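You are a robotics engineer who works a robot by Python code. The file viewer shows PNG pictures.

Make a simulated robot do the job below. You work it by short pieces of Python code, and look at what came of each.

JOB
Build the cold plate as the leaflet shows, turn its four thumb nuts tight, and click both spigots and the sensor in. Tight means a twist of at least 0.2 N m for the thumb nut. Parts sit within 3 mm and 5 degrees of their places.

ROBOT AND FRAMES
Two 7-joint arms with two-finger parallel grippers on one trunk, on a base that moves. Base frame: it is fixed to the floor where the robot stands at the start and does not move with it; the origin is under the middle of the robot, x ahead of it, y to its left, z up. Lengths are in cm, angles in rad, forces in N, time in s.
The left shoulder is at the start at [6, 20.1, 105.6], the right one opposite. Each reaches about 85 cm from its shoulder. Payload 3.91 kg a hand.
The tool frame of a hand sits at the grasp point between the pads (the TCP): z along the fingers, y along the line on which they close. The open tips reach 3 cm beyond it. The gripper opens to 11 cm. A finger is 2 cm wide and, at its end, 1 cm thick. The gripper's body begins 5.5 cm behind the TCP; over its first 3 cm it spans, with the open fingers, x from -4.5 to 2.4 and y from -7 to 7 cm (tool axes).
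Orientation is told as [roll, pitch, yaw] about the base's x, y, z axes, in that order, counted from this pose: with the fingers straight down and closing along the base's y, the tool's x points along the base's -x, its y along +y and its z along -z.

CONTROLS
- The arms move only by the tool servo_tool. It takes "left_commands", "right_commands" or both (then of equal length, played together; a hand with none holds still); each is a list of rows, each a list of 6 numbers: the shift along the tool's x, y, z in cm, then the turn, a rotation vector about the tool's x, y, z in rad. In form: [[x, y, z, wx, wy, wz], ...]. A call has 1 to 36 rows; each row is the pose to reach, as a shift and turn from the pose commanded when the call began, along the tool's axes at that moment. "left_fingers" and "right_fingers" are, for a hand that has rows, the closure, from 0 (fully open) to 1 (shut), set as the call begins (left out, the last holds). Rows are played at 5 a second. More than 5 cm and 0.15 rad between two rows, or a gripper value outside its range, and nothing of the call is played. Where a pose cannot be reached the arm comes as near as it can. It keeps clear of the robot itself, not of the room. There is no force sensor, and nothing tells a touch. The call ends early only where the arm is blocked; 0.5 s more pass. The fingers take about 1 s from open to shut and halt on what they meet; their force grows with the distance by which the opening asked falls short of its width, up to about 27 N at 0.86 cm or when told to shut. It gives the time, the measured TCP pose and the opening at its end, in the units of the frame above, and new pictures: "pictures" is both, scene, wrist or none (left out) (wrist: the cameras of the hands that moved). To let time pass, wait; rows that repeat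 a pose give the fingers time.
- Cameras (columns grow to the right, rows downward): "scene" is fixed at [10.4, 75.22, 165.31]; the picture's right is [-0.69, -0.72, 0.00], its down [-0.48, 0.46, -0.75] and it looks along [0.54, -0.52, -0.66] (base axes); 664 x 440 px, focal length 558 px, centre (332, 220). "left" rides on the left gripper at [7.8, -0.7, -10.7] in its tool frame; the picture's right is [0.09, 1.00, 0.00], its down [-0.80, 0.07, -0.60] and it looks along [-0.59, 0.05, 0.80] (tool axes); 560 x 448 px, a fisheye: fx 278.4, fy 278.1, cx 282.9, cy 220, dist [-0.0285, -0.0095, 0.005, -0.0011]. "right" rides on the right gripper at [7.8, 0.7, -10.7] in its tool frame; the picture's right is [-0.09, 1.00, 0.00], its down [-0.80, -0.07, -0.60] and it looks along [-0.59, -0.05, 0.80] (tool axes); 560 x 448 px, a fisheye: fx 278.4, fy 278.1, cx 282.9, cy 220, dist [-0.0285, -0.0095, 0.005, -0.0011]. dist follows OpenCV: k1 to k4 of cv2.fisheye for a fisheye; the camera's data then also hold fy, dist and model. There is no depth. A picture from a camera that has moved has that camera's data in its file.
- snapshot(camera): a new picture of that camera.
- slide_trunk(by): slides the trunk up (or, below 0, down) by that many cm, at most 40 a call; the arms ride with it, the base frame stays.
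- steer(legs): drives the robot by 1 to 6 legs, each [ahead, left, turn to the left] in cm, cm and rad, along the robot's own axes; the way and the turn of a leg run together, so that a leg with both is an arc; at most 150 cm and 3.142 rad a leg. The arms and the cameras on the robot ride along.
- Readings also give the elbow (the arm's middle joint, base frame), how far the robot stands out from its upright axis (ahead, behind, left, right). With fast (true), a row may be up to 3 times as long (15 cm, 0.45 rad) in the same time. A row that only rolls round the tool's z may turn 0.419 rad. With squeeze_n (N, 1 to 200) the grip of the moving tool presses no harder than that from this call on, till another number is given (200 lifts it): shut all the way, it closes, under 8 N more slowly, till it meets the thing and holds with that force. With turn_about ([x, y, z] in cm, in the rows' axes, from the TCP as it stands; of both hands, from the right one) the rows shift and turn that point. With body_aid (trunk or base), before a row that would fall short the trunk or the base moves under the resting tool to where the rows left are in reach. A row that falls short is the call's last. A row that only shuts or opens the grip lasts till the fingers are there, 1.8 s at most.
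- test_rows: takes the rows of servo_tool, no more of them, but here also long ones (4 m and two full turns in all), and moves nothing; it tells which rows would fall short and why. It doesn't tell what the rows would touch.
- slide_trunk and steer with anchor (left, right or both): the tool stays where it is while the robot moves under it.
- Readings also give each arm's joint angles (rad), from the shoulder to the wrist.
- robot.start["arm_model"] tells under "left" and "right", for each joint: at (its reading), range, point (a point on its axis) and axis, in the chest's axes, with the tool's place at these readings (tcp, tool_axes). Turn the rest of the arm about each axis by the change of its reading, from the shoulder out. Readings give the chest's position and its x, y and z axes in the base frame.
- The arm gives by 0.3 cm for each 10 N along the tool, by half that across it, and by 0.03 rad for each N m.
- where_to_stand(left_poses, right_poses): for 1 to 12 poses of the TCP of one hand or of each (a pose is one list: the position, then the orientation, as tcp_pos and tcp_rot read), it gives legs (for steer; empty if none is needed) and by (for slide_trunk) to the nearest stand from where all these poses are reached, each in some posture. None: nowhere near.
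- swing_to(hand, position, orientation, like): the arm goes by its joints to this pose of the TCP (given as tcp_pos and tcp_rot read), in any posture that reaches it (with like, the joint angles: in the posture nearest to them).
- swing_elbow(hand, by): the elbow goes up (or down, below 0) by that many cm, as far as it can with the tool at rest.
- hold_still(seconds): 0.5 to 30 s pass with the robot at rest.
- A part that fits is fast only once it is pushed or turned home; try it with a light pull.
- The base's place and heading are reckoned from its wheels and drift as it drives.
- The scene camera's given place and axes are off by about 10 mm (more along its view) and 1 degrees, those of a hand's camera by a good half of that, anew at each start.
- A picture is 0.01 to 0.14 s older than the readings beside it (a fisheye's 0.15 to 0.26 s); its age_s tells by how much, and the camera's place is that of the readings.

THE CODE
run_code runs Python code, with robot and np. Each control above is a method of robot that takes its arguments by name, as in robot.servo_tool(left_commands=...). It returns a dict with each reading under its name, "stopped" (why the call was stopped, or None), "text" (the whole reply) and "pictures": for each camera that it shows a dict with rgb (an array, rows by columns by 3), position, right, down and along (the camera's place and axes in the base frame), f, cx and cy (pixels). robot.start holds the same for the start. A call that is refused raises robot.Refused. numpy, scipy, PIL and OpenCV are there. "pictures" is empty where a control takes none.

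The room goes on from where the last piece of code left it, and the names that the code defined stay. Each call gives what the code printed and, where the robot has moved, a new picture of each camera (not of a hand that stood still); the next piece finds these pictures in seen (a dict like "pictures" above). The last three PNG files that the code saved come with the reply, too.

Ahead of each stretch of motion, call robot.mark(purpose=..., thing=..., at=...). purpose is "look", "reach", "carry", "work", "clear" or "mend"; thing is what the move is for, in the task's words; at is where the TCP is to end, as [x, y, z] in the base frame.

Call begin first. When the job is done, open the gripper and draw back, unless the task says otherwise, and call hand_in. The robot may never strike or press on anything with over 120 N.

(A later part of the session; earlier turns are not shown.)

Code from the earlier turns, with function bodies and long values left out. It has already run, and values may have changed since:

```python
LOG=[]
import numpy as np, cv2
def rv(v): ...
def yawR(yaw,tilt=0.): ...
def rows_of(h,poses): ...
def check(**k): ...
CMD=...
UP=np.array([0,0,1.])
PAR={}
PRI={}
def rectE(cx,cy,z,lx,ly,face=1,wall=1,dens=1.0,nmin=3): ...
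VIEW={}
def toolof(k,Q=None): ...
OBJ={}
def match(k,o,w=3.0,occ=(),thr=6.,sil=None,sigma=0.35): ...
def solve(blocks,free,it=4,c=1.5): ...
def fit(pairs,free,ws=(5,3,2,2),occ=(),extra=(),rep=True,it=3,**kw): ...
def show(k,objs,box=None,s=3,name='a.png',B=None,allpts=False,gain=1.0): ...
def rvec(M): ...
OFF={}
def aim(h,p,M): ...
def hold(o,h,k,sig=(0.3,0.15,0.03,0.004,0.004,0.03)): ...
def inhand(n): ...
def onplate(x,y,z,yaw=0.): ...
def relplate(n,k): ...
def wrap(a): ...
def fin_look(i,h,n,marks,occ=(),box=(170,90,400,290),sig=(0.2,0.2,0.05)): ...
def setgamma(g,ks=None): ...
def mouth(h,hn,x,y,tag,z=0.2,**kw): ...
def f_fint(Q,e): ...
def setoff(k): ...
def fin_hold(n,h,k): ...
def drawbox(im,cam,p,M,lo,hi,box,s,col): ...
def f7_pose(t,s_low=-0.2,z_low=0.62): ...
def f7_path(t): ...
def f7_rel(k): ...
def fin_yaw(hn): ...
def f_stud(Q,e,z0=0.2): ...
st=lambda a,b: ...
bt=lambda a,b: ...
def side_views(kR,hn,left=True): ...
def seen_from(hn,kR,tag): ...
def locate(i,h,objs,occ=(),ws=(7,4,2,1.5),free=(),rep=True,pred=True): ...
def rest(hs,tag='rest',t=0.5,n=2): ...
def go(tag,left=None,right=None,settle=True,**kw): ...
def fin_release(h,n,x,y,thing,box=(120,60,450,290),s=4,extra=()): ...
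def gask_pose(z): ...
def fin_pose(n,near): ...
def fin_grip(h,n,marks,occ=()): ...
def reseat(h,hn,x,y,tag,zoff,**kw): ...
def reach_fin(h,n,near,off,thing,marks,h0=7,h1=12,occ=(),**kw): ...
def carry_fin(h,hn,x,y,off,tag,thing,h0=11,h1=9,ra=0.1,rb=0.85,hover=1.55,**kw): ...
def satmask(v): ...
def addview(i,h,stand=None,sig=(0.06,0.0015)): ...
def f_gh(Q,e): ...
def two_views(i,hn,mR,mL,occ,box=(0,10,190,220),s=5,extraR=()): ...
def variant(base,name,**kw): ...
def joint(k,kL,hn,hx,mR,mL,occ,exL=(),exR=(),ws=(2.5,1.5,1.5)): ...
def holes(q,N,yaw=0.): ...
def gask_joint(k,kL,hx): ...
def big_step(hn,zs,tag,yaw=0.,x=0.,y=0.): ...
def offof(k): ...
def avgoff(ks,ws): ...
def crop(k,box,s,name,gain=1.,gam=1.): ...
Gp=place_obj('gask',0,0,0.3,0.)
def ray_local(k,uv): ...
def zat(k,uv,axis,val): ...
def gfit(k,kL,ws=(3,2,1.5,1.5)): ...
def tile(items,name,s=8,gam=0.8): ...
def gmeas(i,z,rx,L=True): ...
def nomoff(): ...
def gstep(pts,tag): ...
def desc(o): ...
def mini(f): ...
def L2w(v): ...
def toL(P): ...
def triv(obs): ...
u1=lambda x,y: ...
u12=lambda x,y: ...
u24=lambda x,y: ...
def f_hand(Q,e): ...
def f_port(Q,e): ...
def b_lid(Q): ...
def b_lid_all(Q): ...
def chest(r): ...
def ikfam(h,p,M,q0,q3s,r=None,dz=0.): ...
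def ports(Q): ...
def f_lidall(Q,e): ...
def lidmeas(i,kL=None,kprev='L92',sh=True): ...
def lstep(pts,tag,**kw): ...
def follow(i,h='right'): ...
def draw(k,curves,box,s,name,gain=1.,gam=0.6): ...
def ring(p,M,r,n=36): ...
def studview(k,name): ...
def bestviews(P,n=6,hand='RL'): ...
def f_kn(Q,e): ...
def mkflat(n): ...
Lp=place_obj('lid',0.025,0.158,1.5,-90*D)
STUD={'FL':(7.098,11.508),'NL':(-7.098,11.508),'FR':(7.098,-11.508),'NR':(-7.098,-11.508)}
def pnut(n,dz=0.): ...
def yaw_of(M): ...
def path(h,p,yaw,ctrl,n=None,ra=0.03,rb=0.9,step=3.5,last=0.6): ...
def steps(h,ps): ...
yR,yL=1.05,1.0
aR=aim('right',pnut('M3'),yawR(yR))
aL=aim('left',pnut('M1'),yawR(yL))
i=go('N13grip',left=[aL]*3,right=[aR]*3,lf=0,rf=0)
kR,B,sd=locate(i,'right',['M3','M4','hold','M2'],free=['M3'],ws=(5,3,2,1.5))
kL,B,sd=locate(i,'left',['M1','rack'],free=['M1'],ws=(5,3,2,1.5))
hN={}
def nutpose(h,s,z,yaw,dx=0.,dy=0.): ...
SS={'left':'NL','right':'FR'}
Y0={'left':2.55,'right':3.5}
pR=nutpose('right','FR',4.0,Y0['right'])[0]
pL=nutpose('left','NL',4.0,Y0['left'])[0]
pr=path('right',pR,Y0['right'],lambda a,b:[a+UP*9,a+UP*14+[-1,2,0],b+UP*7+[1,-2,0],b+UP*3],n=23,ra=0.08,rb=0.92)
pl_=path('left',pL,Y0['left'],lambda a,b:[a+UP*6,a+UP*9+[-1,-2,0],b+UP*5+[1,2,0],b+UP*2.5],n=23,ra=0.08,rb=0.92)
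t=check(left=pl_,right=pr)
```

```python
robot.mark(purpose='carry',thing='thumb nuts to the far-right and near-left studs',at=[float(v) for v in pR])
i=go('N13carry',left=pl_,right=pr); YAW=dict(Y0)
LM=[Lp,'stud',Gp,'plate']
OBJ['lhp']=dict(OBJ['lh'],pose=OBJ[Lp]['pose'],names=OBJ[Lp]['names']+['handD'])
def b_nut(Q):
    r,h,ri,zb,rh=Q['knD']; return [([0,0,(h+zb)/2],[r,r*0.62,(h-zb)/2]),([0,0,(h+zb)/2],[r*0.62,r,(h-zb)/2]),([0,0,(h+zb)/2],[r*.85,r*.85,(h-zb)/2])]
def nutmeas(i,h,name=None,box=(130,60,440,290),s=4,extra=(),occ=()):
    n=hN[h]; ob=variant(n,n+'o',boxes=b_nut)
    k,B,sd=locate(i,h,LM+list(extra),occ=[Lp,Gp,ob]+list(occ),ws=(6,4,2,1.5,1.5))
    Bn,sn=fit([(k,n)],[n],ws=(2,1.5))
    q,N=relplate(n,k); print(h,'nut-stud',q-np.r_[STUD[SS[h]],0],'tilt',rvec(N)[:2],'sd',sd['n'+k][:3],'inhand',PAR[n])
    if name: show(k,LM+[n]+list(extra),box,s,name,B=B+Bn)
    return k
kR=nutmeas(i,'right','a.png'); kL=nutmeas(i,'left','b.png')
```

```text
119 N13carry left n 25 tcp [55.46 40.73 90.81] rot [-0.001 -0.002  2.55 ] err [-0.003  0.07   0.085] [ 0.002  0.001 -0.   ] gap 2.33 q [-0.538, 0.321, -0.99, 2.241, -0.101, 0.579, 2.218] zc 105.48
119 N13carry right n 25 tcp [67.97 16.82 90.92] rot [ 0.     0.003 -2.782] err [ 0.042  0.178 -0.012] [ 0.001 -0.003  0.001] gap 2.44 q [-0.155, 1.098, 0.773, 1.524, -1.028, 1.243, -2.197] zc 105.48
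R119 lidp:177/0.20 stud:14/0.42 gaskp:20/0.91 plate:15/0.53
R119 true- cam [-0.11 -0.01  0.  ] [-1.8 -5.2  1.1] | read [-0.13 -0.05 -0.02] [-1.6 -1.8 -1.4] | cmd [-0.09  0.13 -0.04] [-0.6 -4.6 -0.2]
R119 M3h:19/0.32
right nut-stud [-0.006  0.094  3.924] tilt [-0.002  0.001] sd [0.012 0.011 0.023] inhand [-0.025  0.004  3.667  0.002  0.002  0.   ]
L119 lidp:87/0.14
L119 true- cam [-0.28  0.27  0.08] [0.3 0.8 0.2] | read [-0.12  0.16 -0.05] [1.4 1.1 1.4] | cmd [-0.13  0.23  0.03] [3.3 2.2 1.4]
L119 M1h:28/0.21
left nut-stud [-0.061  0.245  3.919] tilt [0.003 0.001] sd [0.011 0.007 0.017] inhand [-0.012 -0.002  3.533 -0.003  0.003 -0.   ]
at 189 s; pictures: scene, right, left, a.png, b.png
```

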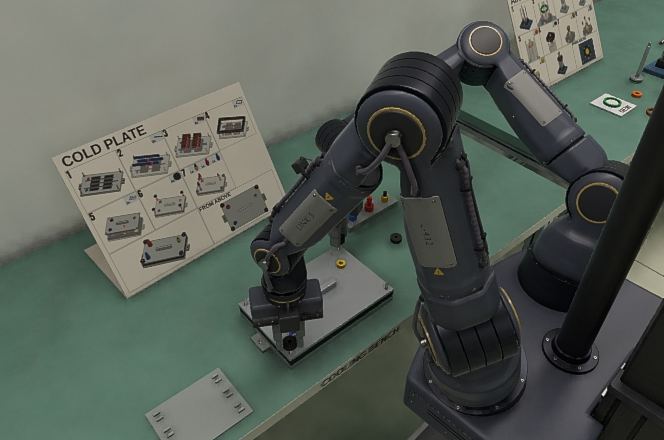

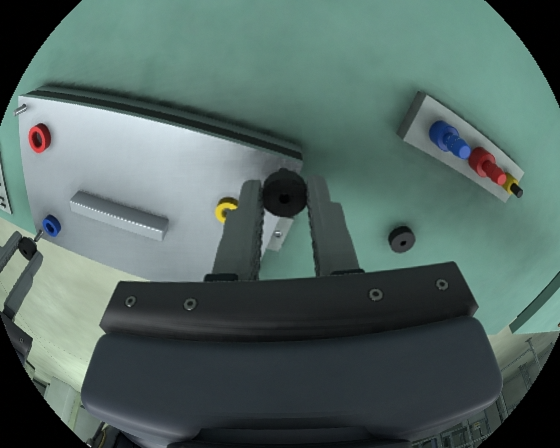

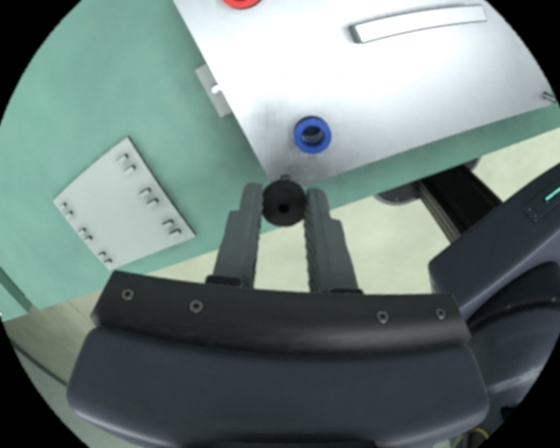

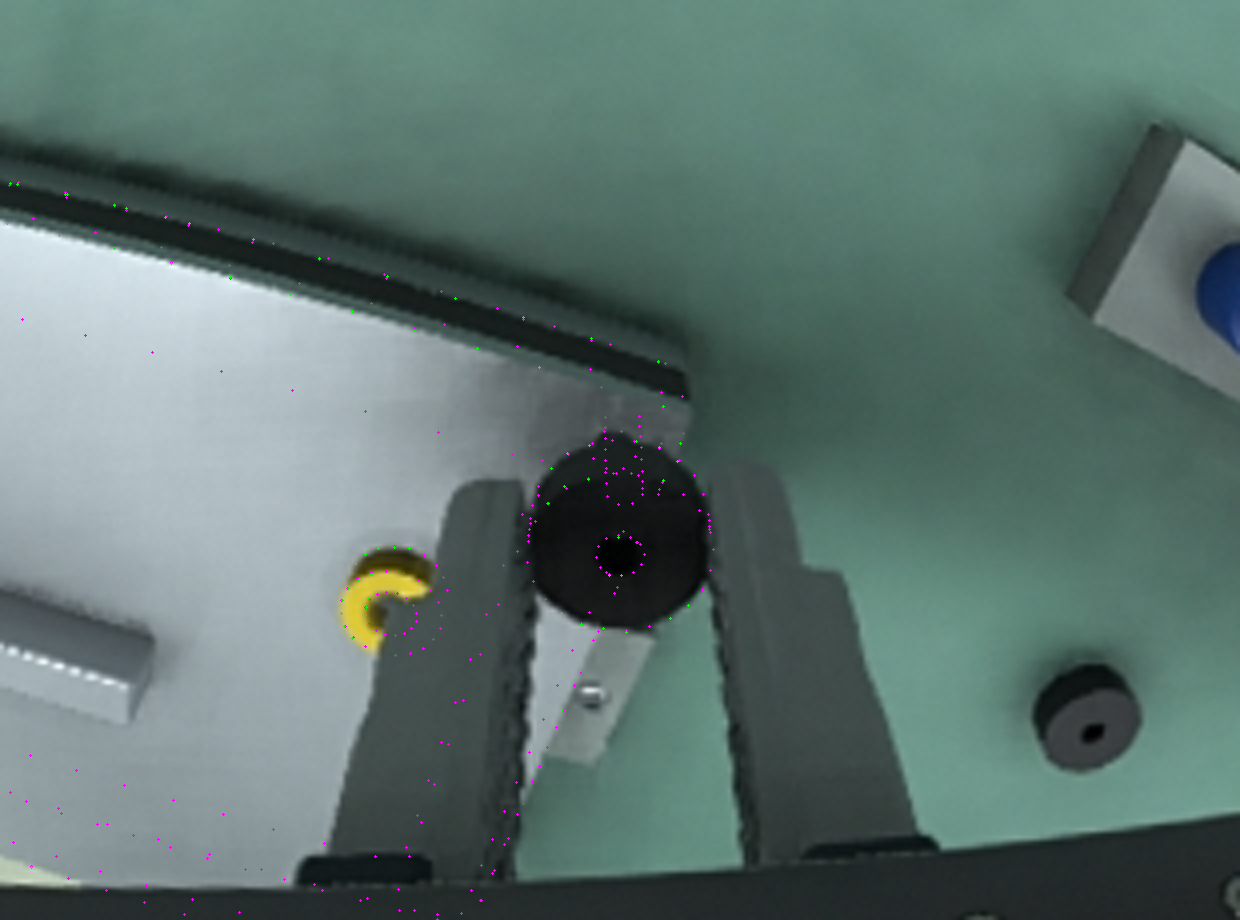

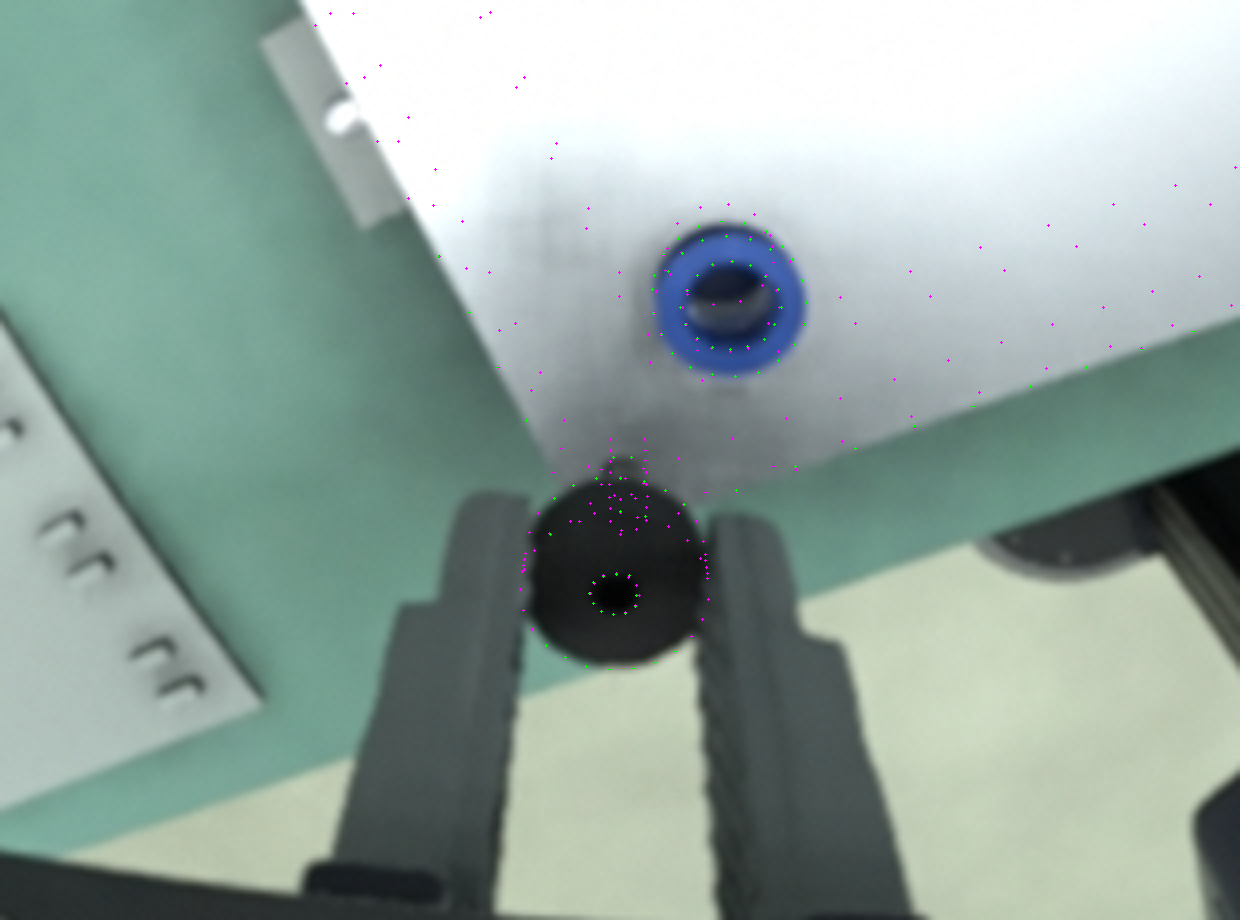

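```python
PAR['lidD'][[0,1,3,4]]=[24.985,16.185,11.5,7.1]; PAR['portD'][:6]=[-8.8,4.8,-8.8,-4.8,8.8,3.2]
PRI['lidD']=(PAR['lidD'].copy(),np.array([0.005,0.005,0.1,0.002,0.002,0.02])); PRI['portD']=(PAR['portD'].copy(),np.array([0.004]*6+[0.05]*8))
def f_lid2(Q,e):
    lx,ly,h=Q['lidD'][:3]; return np.vstack([f_lidall(Q,e),rectE(0,0,0,lx,ly,face=-1,dens=(24,16))])
obR=variant(hN['right'],hN['right']+'o',boxes=b_nut); obL=variant(hN['left'],hN['left']+'o',boxes=b_nut)
for w in (2.5,1.5,1.5):
    Bs=[match('R114',o,w,[Gp,Lp]) for o in (Lp,'stud')]+[match('L115',o,w,[Gp,Lp]) for o in ['plate','rack','N1','stud',Gp,Lp]]
    Bs+=[match('R119',o,w,[Gp,Lp,obR]) for o in (Lp,'stud','hold','M2')]+[match('L119',o,w,[Gp,Lp,obL]) for o in (Lp,'stud','rack')]
    Bs=[b for b in Bs if b]; sd=solve(Bs,['nR114','nL115','nR119','nL119',Lp,'lidD','portD'],it=2)
print([(b['k'],b['o'],len(b['I']),round(float(np.median(np.abs(b['f'](PAR)))*.35*1.48),2)) for b in Bs]); print(PAR[Lp],PAR['lidD'],PAR['portD'])
for h,k in (('right','R119'),('left','L119')):
    q,N=relplate(hN[h],k); print(h,q-np.r_[STUD[SS[h]],0],toolof(k)[0]-VIEW[k]['pr'],offof(k))
show('R119',[Lp,'stud','hold','M2'],(0,60,330,290),4,'a.png',B=Bs); show('L119',[Lp,'stud','rack'],(30,0,560,280),2,'b.png',B=Bs)
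tile([('R119',(285,178),20),('L119',(286,183),20),('R119',(34,245),20),('L119',(540,97),20)],'c.png',gam=0.6)
```

```text
[('R114', 'lidp', 136, 0.2), ('R114', 'stud', 8, 0.28), ('L115', 'plate', 8, 0.95), ('L115', 'rack', 48, 0.15), ('L115', 'N1', 35, 0.26), ('L115', 'stud', 16, 0.65), ('L115', 'gaskp', 14, 0.24), ('L115', 'lidp', 150, 0.19), ('R119', 'lidp', 176, 0.2), ('R119', 'stud', 14, 0.17), ('R119', 'hold', 37, 0.15), ('R119', 'M2', 56, 0.36), ('L119', 'lidp', 88, 0.16), ('L119', 'rack', 47, 0.18)]
[ 0.005  0.097  1.47   0.    -0.    -0.   ] [24.987 16.186  0.548 11.5    7.1    0.382] [-8.8    4.801 -8.801 -4.8    8.801  3.2    1.203  0.783  1.348  0.884  0.45   1.364  1.099  0.687]
right [0.047 0.014 3.958] [-0.079 -0.134  0.009] (array([-0.037,  0.044, -0.003]), array([ 0.   , -0.002, -0.   ]))
left [-0.07   0.242  3.962] [-0.128  0.159 -0.01 ] (array([-0.131,  0.229,  0.074]), array([0.003, 0.004, 0.002]))
at 189 s; pictures: a.png, b.png, c.png
```

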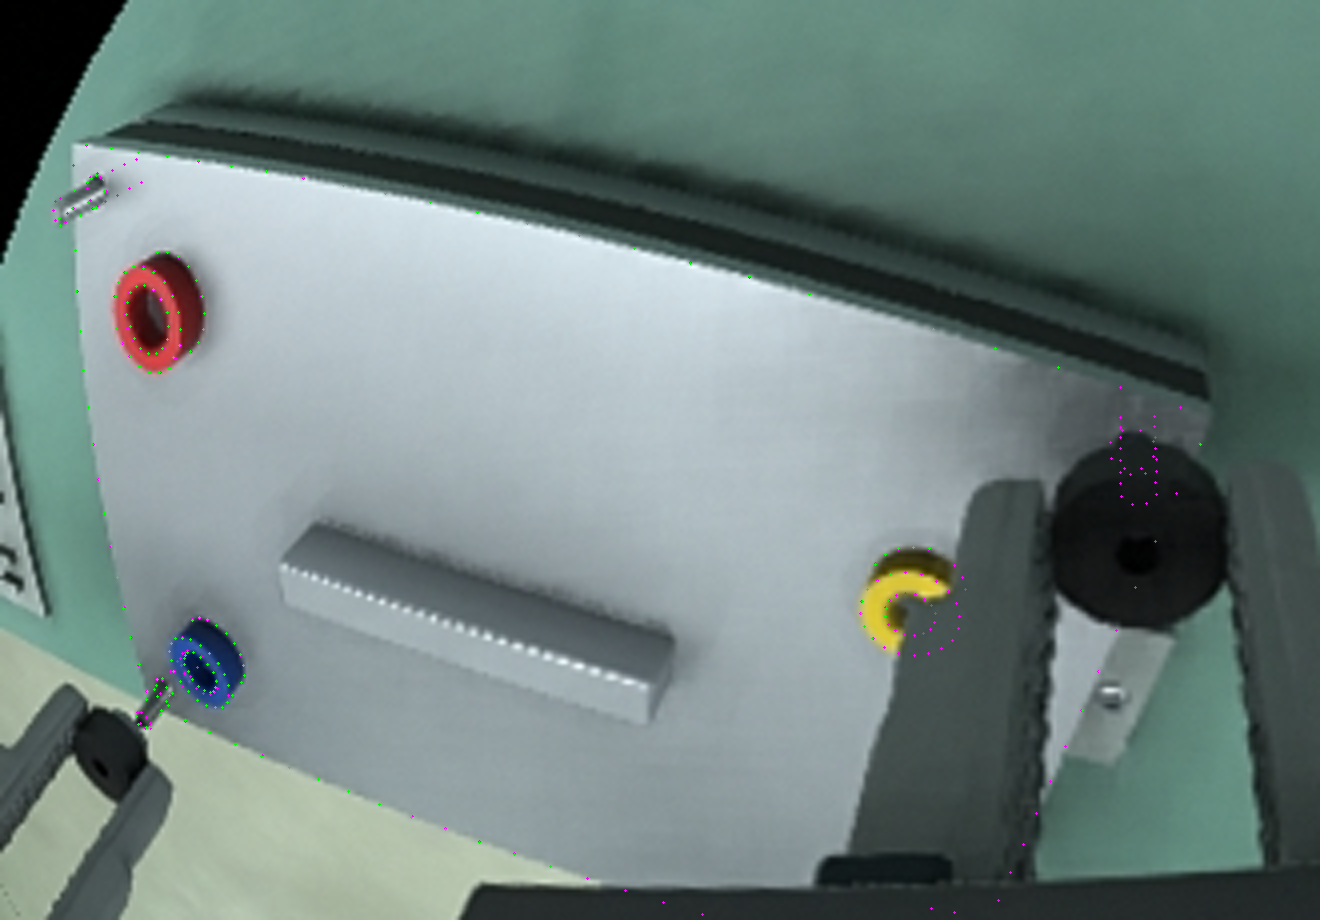

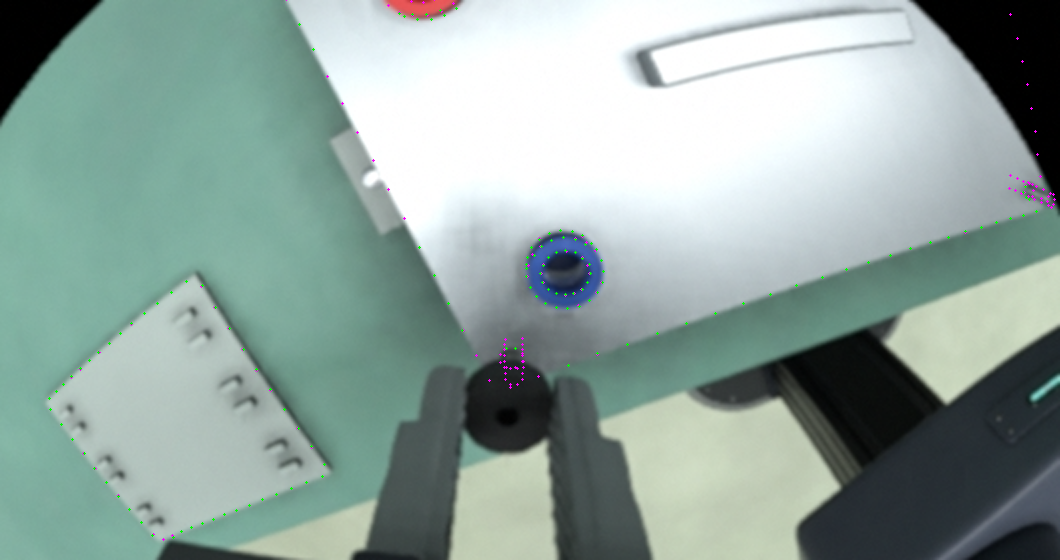

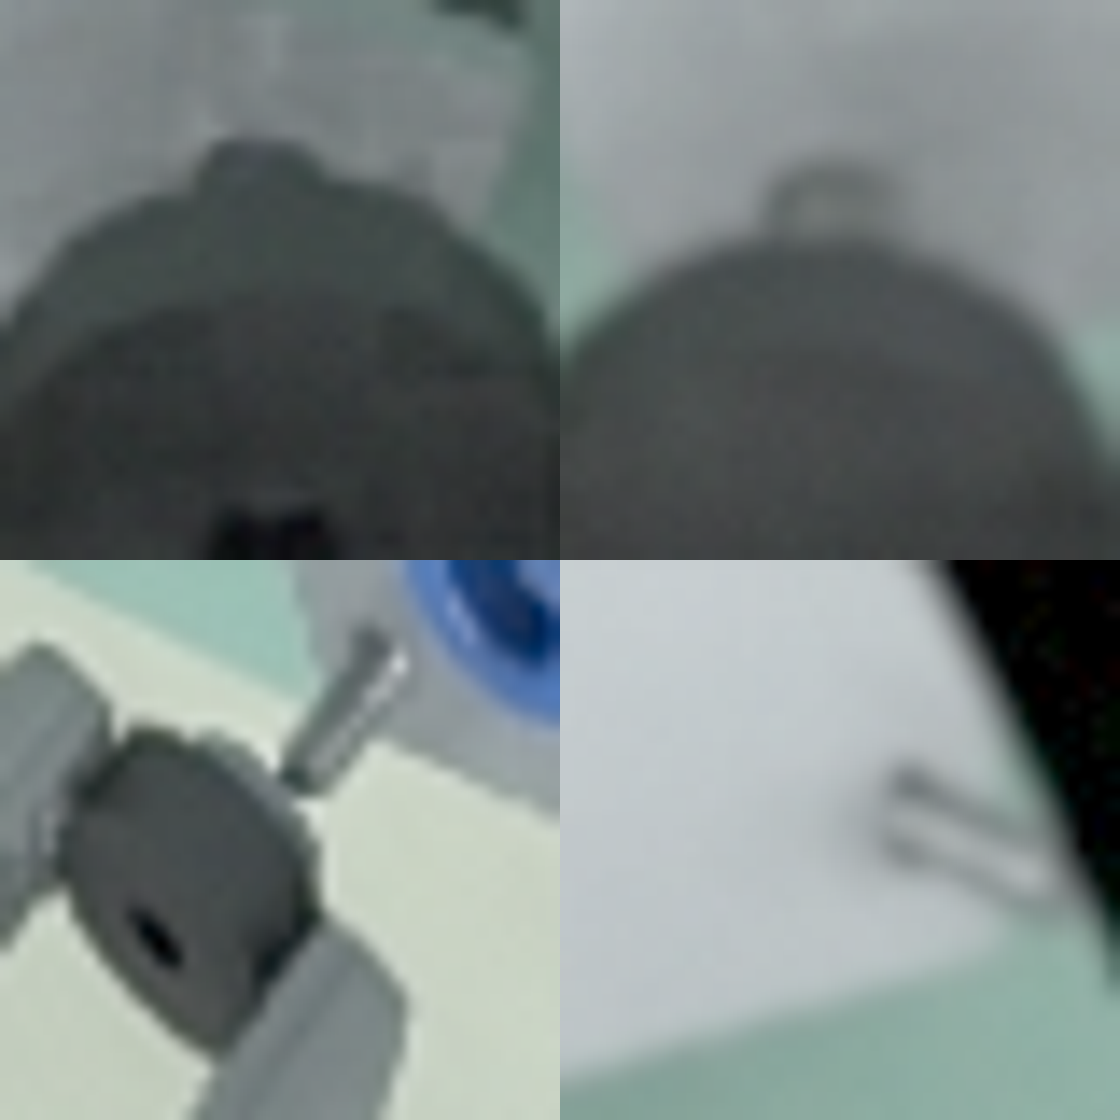

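```python
LM=[Lp,'stud']; EX={'right':['hold','M2'],'left':['rack']}
setoff('R119'); setoff('L119')
def npose(h,z,yaw=None,dx=0.,dy=0.): return aim(h,*nutpose(h,SS[h],z,YAW[h] if yaw is None else yaw,dx,dy))
i=go('N13mouth',left=[npose('left',3.65),npose('left',3.4)],right=[npose('right',3.65),npose('right',3.4)],pics='wrist')
kR=nutmeas(i,'right','a.png',extra=EX['right']); kL=nutmeas(i,'left','b.png',extra=EX['left'])
tile([(kR,(285,178),20),(kL,(286,183),20),(kR,(34,245),20)],'c.png',gam=0.6)
```

```text
120 N13mouth left n 3 tcp [55.39 40.51 90.27] rot [-0.003 -0.004  2.55 ] err [-0.112  0.086  0.106] [0.006 0.003 0.002] gap 2.33 q [-0.517, 0.344, -0.969, 2.248, -0.08, 0.553, 2.208] zc 105.47
120 N13mouth right n 3 tcp [67.87 16.64 90.42] rot [ 0.     0.003 -2.782] err [-0.019  0.007  0.045] [ 0.001 -0.004  0.001] gap 2.44 q [-0.154, 1.105, 0.766, 1.531, -1.035, 1.229, -2.192] zc 105.47
R120 lidp:178/0.19 stud:7/0.11 hold:37/0.13 M2:56/0.34
R120 true- cam [-0.11 -0.09  0.06] [ 1.6 -4.5 -0.5] | read [-0.08 -0.03 -0.02] [ 0.5 -0.2 -2. ] | cmd [-0.1  -0.03  0.03] [ 1.7 -3.9 -1.1]
R120 M3h:22/0.35
right nut-stud [-0.047 -0.056  3.431] tilt [-0.004 -0.003] sd [0.005 0.008 0.006] inhand [-0.02  -0.006  3.668  0.001  0.006  0.   ]
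L120 lidp:75/0.21 rack:45/0.16
L120 true- cam [-0.13  0.13  0.05] [0.4 1.6 0.1] | read [-0.01  0.09 -0.04] [-0.8  2.3  1.6] | cmd [-0.12  0.17  0.07] [5.1 5.4 3.5]
L120 M1h:25/0.15
left nut-stud [-0.    -0.044  3.39 ] tilt [ 0.007 -0.001] sd [0.009 0.005 0.013] inhand [-0.011 -0.001  3.538 -0.     0.002 -0.   ]
at 190 s; pictures: scene, right, left, a.png, b.png, c.png
```

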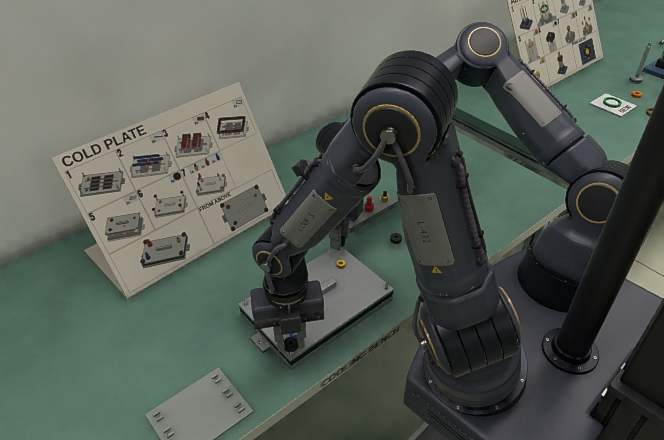

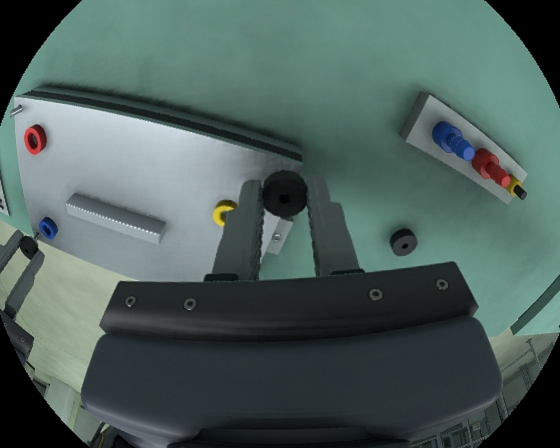

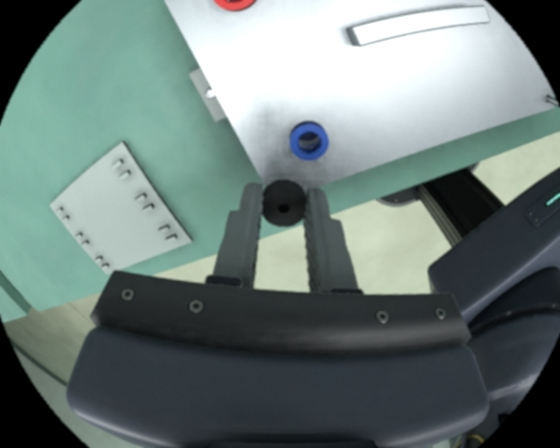

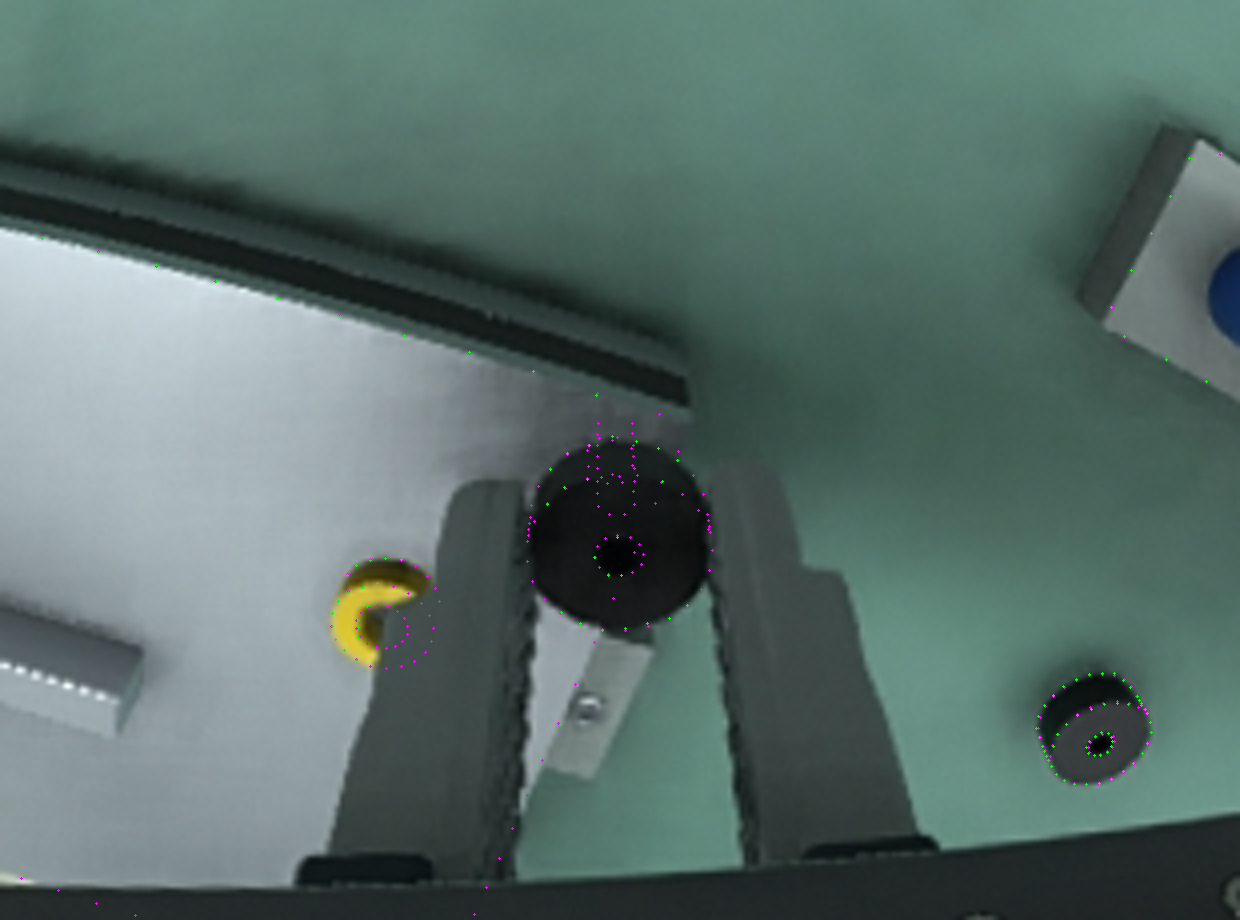

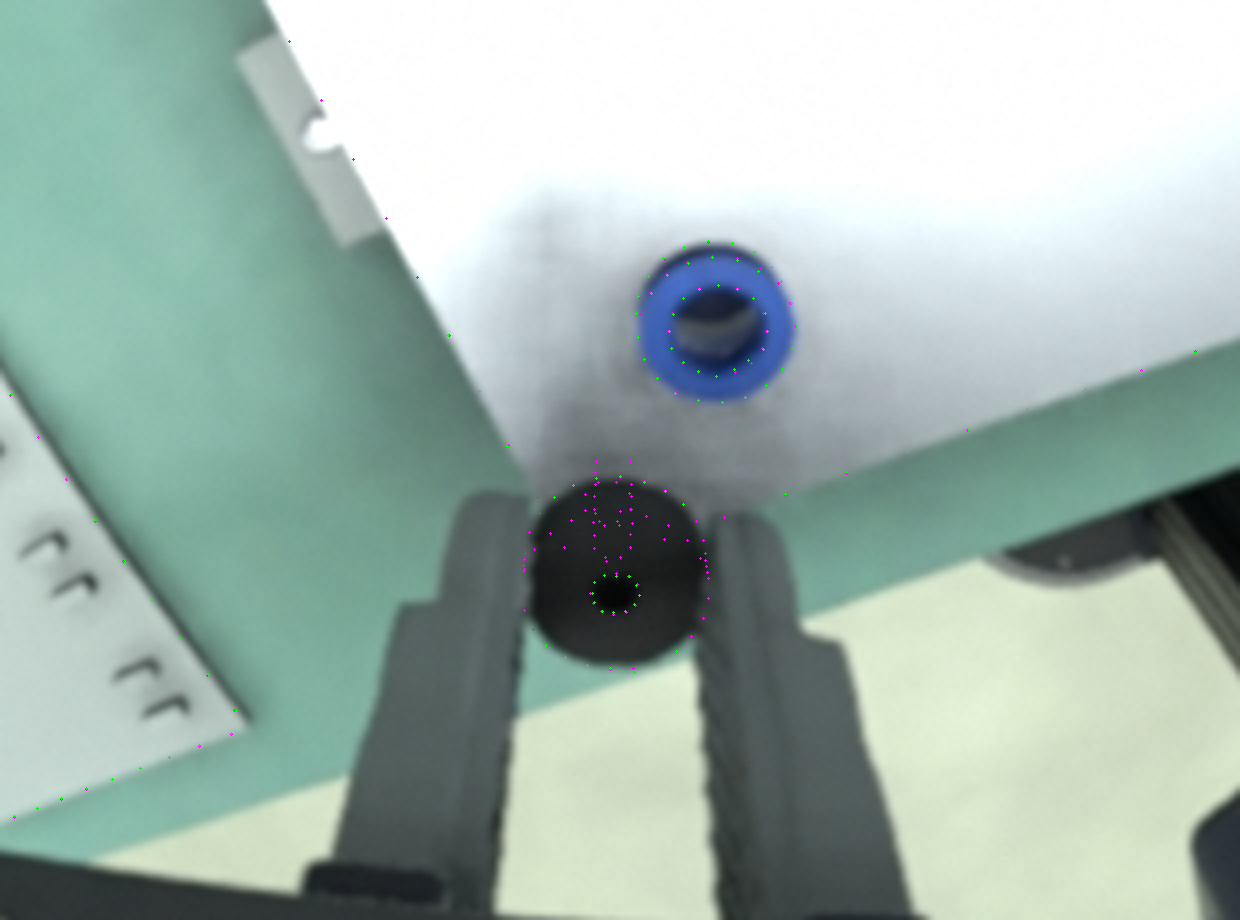

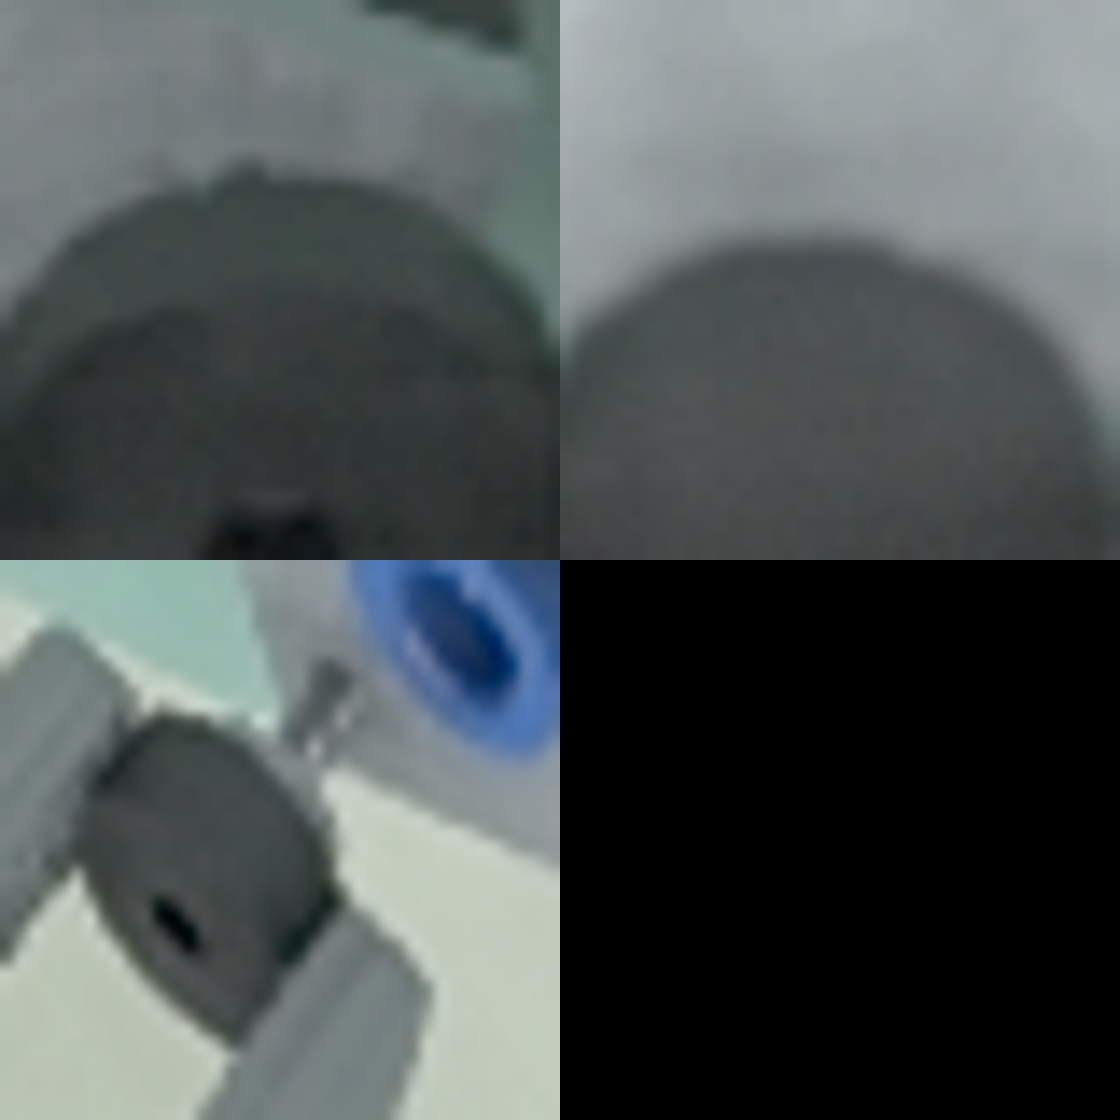

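```python
avgoff(['R119','R120'],[0.25,0.75]); avgoff(['L119','L120'],[0.25,0.75])
i=go('N13on',left=[npose('left',3.1),npose('left',2.8)],right=[npose('right',3.1),npose('right',2.8)],pics='wrist')
o={h:OFF[h] for h in OFF}
kR=nutmeas(i,'right',None,extra=EX['right']); kL=nutmeas(i,'left',None,extra=EX['left'])
OFF.update(o)
tile([(kR,(285,190),35),(kL,(286,197),35),(kR,(30,243),20)],'c.png',gam=0.6)
```

```text
off [-0.085 -0.008  0.021] [ 0.001 -0.003 -0.001]
off [-0.124  0.187  0.071] [0.005 0.005 0.003]
121 N13on left n 3 tcp [55.3  40.53 89.73] rot [0.    0.006 2.549] err [-0.194  0.061  0.158] [ 0.001 -0.     0.002] gap 2.33 q [-0.485, 0.353, -0.948, 2.255, -0.061, 0.525, 2.183] zc 105.48
121 N13on right n 3 tcp [67.89 16.71 89.8 ] rot [ 0.     0.003 -2.782] err [-0.045  0.036  0.048] [ 0.002 -0.006  0.   ] gap 2.44 q [-0.154, 1.115, 0.759, 1.532, -1.044, 1.216, -2.187] zc 105.48
R121 lidp:166/0.20 stud:2/0.31 hold:37/0.13 M2:56/0.28
R121 true- cam [-0.11 -0.28 -0.07] [-0.  -2.3 -0.3] | read [-0.07 -0.03 -0.09] [-0.3  1.4 -2.2] | cmd [-0.11  0.   -0.04] [ 2.1 -4.9 -2. ]
R121 M3h:21/0.27
right nut-stud [-0.019  0.008  2.74 ] tilt [-0.002 -0.001] sd [0.005 0.008 0.006] inhand [-0.017 -0.002  3.669  0.001  0.006  0.   ]
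L121 lidp:76/0.20 rack:43/0.15
L121 true- cam [-0.2   0.16 -0.02] [ 0.3 -0.3  0.5] | read [ 0.01  0.09 -0.09] [2.2 2.2 2.2] | cmd [-0.19  0.16  0.07] [3.4 2.2 4.3]
L121 M1h:22/0.16
left nut-stud [-0.053 -0.039  2.8  ] tilt [0.005 0.001] sd [0.008 0.005 0.012] inhand [-0.011 -0.001  3.533 -0.001 -0.006 -0.   ]
at 190 s; pictures: scene, right, left, c.png
```

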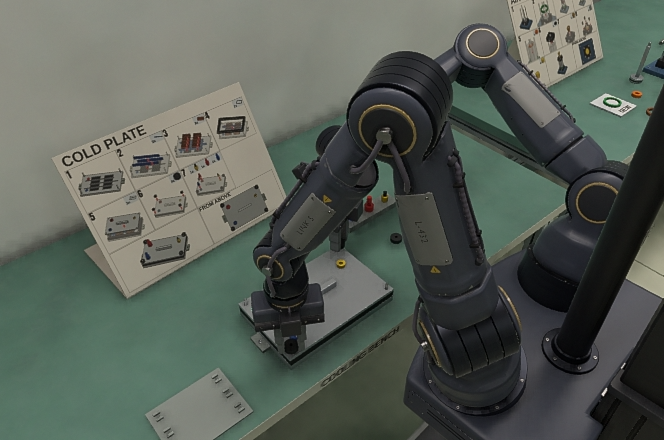

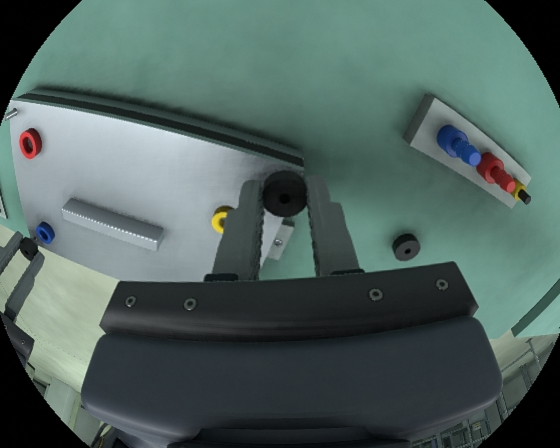

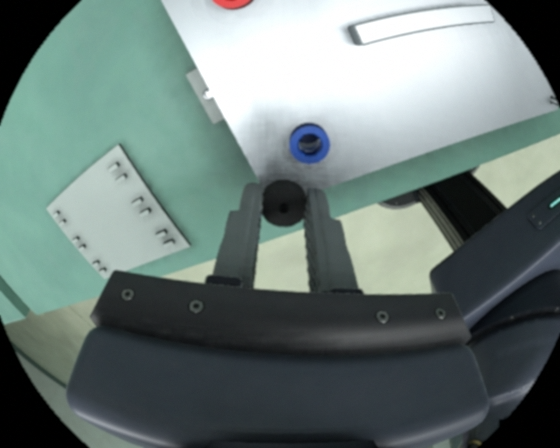

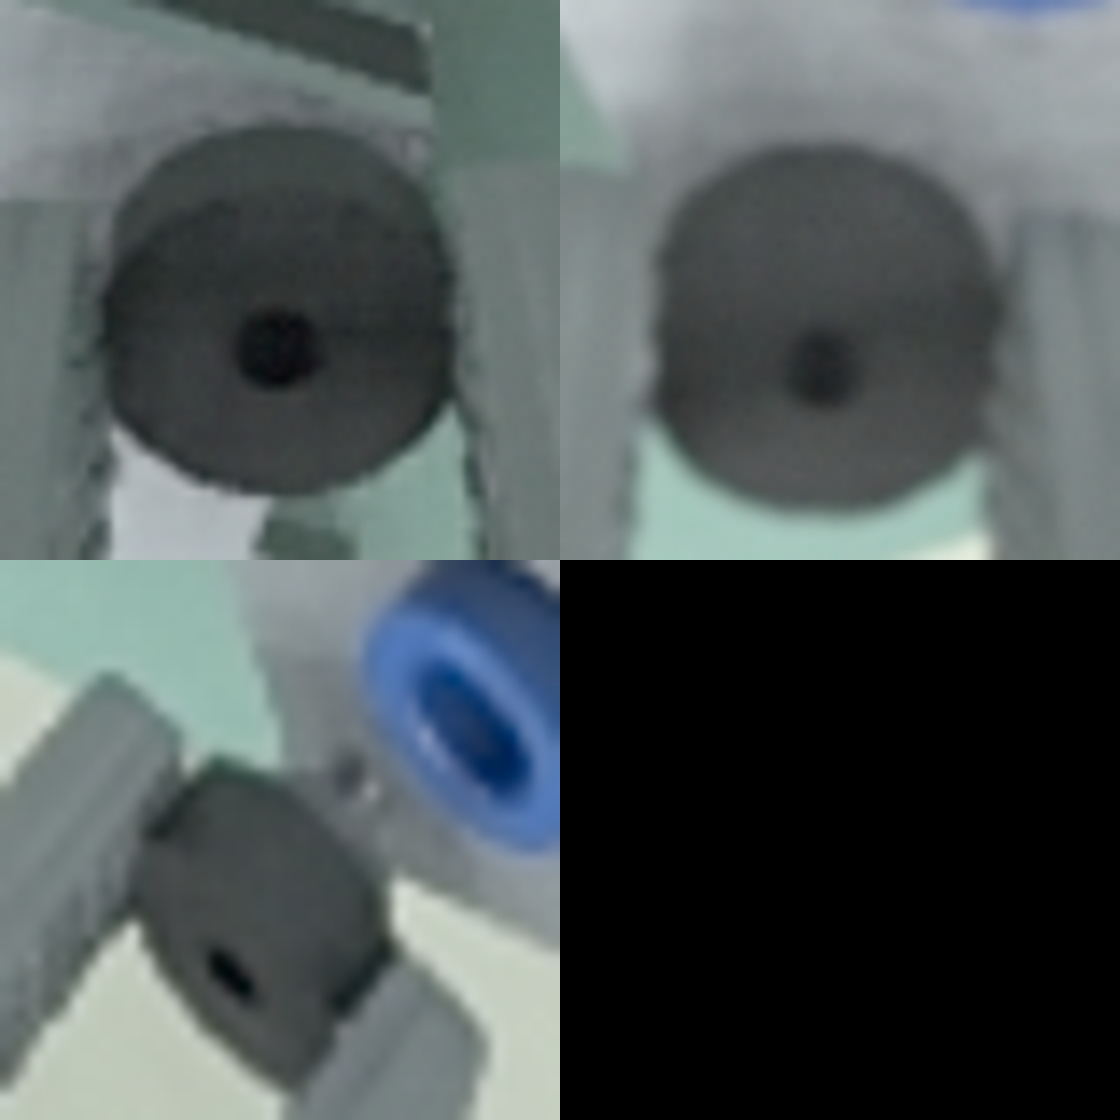

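```python
avgoff(['R120','R121'],[0.5,0.5]); avgoff(['L120','L121'],[0.5,0.5])
i=go('N13on2',left=[npose('left',2.5),npose('left',2.25)],right=[npose('right',2.5),npose('right',2.25)],pics='wrist')
o={h:OFF[h] for h in OFF}
kR=nutmeas(i,'right',None,extra=EX['right']); kL=nutmeas(i,'left',None,extra=EX['left'])
OFF.update(o)
tile([(kR,(285,190),35),(kL,(286,197),35),(kR,(30,243),20)],'c.png',gam=0.6)
```

```text
off [-0.107 -0.012 -0.004] [ 0.002 -0.004 -0.002]
off [-0.155  0.164  0.067] [0.004 0.004 0.004]
122 N13on2 left n 3 tcp [55.43 40.69 89.33] rot [0.    0.006 2.551] err [-0.096  0.199  0.31 ] [ 0.001 -0.001  0.005] gap 2.33 q [-0.461, 0.367, -0.932, 2.251, -0.047, 0.517, 2.168] zc 105.7
122 N13on2 right n 3 tcp [67.83 16.8  89.57] rot [ 0.003 -0.009 -2.783] err [-0.122  0.119  0.342] [-0.004  0.003 -0.001] gap 2.43 q [-0.157, 1.127, 0.754, 1.517, -1.04, 1.227, -2.196] zc 105.7
R122 lidp:161/0.23 hold:37/0.10 M2:56/0.24
R122 true- cam [-0.14 -0.22 -0.06] [ 0.3 -2.7  1. ] | read [ 0.03 -0.13 -0.05] [ 0.  -1.5 -1.6] | cmd [-0.1  -0.01  0.3 ] [-4.1  1.4 -3. ]
R122 M3h:23/0.29
right nut-stud [-0.01  -0.016  2.539] tilt [-0.005 -0.   ] sd [0.005 0.007 0.006] inhand [-0.017 -0.007  3.681  0.002  0.016 -0.   ]
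L122 lidp:76/0.18 rack:43/0.13
L122 true- cam [-0.12  0.13  0.07] [ 0.5 -0.8  0.5] | read [-0.1  -0.01  0.05] [1.9 3.2 1.6] | cmd [-0.19  0.19  0.36] [2.8 2.  6.5]
L122 M1h:22/0.13
left nut-stud [-0.017  0.011  2.541] tilt [-0.008 -0.001] sd [0.008 0.005 0.011] inhand [ 0.004 -0.003  3.53  -0.002  0.007  0.   ]
at 191 s; pictures: scene, c.png
```

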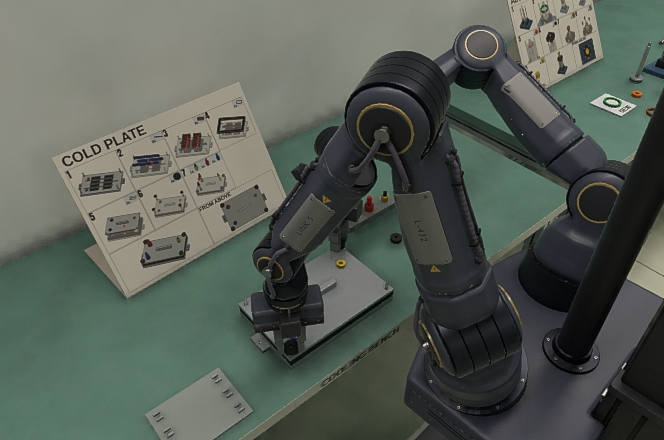

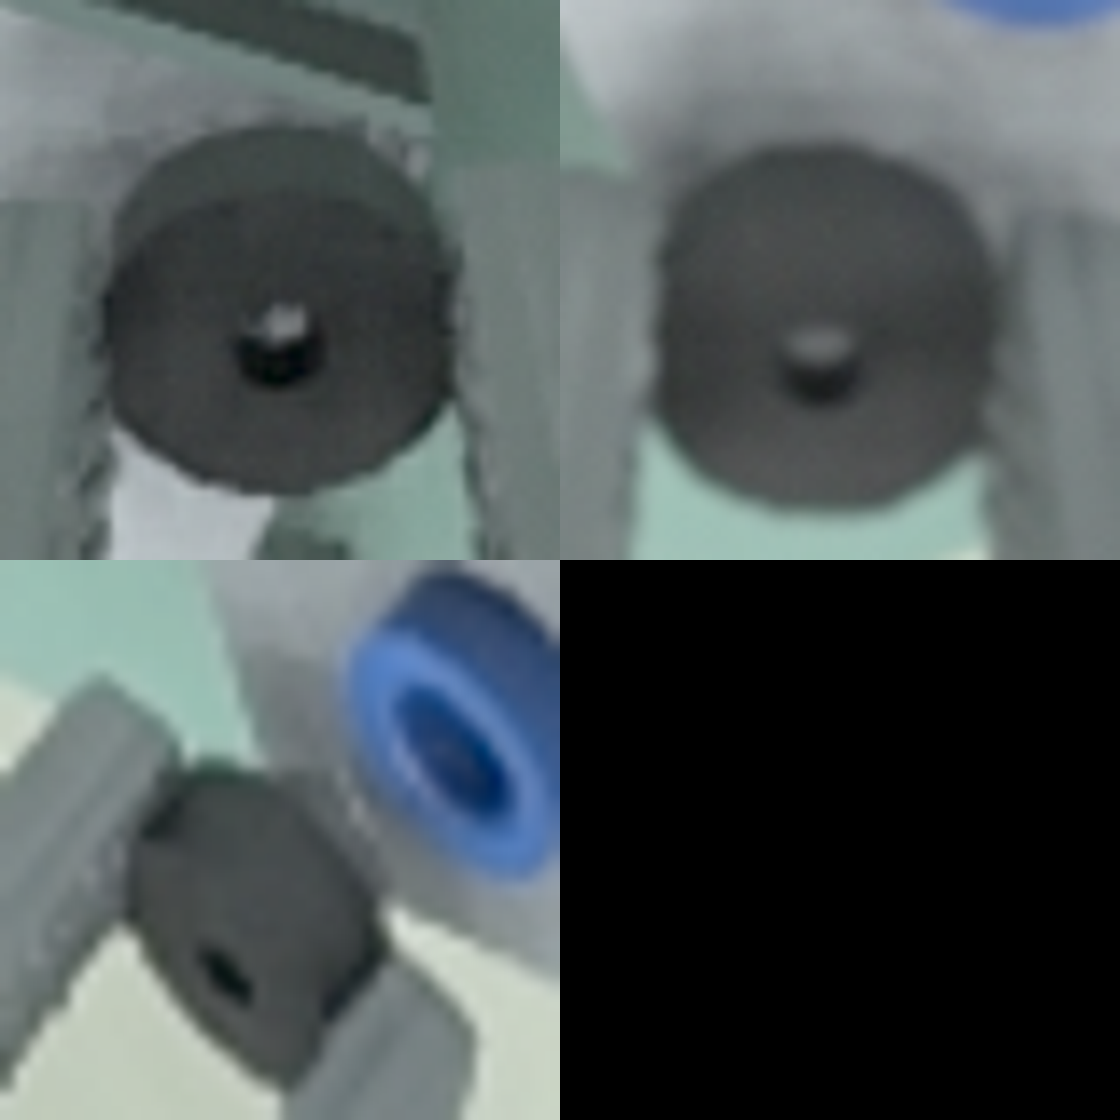

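```python
def roll(h,ang,dz=0.,n=None):
    """roll about the tool's own z by ang (positive = clockwise seen from above)"""
    p0,M0=CMD[h]; n=n or int(np.ceil(abs(ang)/0.40))+1
    w=np.ones(n); w[0]=0.55; w[-1]=0.55; t=np.cumsum(w)/w.sum()
    return [(p0+UP*dz*a,M0@rv([0,0,ang*a])) for a in t]
sl,sr=roll('left',5.1),roll('right',5.1)
print(len(sl),steps('left',sl),np.round(rows_of('left',sl),3)[[0,5,8,-1]])
print(check(left=sl,right=sr))
print({a:LOG[-1]['r'][a] for a in LOG[-1]['r'] if 'allow' in a or 'elbow' in a})
```

```text
14 (np.float64(0.0), np.float64(0.3893129770992375)) [[ 0.     0.     0.     0.    -0.     0.214]
 [ 0.     0.     0.     0.     0.     2.161]
 [ 0.     0.     0.     0.     0.    -2.955]
 [ 0.     0.     0.    -0.     0.    -1.183]]
left hand would fall short: row 9, 10, 11 (row 9: joint 7 at its end (1 is at the shoulder); short by 0.0 cm and 0.838 rad; another posture of the arm reaches the last pose; with body_aid the robot looks for a place from which the rows are in reach)
right hand would fall short: row 9, 10, 11, 12, 13, 14 (row 9: joint 7 at its end (1 is at the shoulder); short by 0.1 cm and 2.007 rad; another posture of the arm reaches the last pose; with body_aid the robot looks for a place from which the rows are in reach)
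{'left_elbow': [40.87, 35.18, 137.11], 'right_elbow': [60.15, -11.37, 120.91], "left joints allow a turn about the tool's z of": [5.76, -1.92], "right joints allow a turn about the tool's z of": [6.283, -0.873]}
at 191 s; pictures: scene
```

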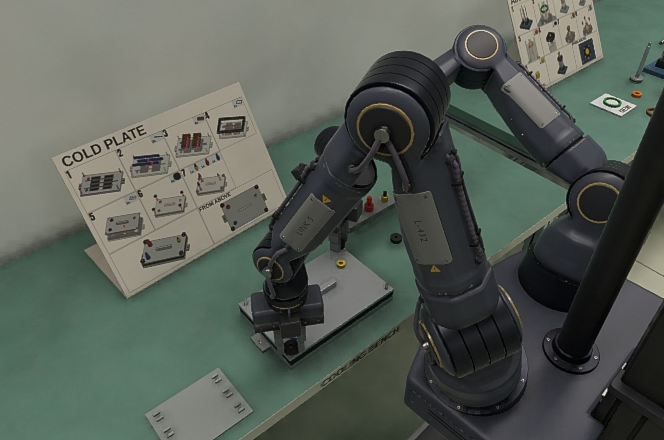

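```python
_rows_of=rows_of
def rows_of(h,ps):
    R_=np.array(_rows_of(h,ps),float); prev=np.zeros(3)
    for r_ in R_:
        w=r_[3:]; a=np.linalg.norm(w)
        if a>1e-6:
            c=[w*(1+2*np.pi*m/a) for m in (-1,0,1)]; r_[3:]=min(c,key=lambda v:np.linalg.norm(v-prev))
        prev=r_[3:].copy()
    R_[np.abs(R_)<1e-9]=0
    return R_.tolist()
print(np.round(rows_of('left',sl),3)[[0,5,8,-1]])
print(check(left=sl,right=sr))
```

```text
[[0.    0.    0.    0.    0.    0.214]
 [0.    0.    0.    0.    0.    2.161]
 [0.    0.    0.    0.    0.    3.329]
 [0.    0.    0.    0.    0.    5.1  ]]
every row is in reach
at 191 s; pictures: scene
```

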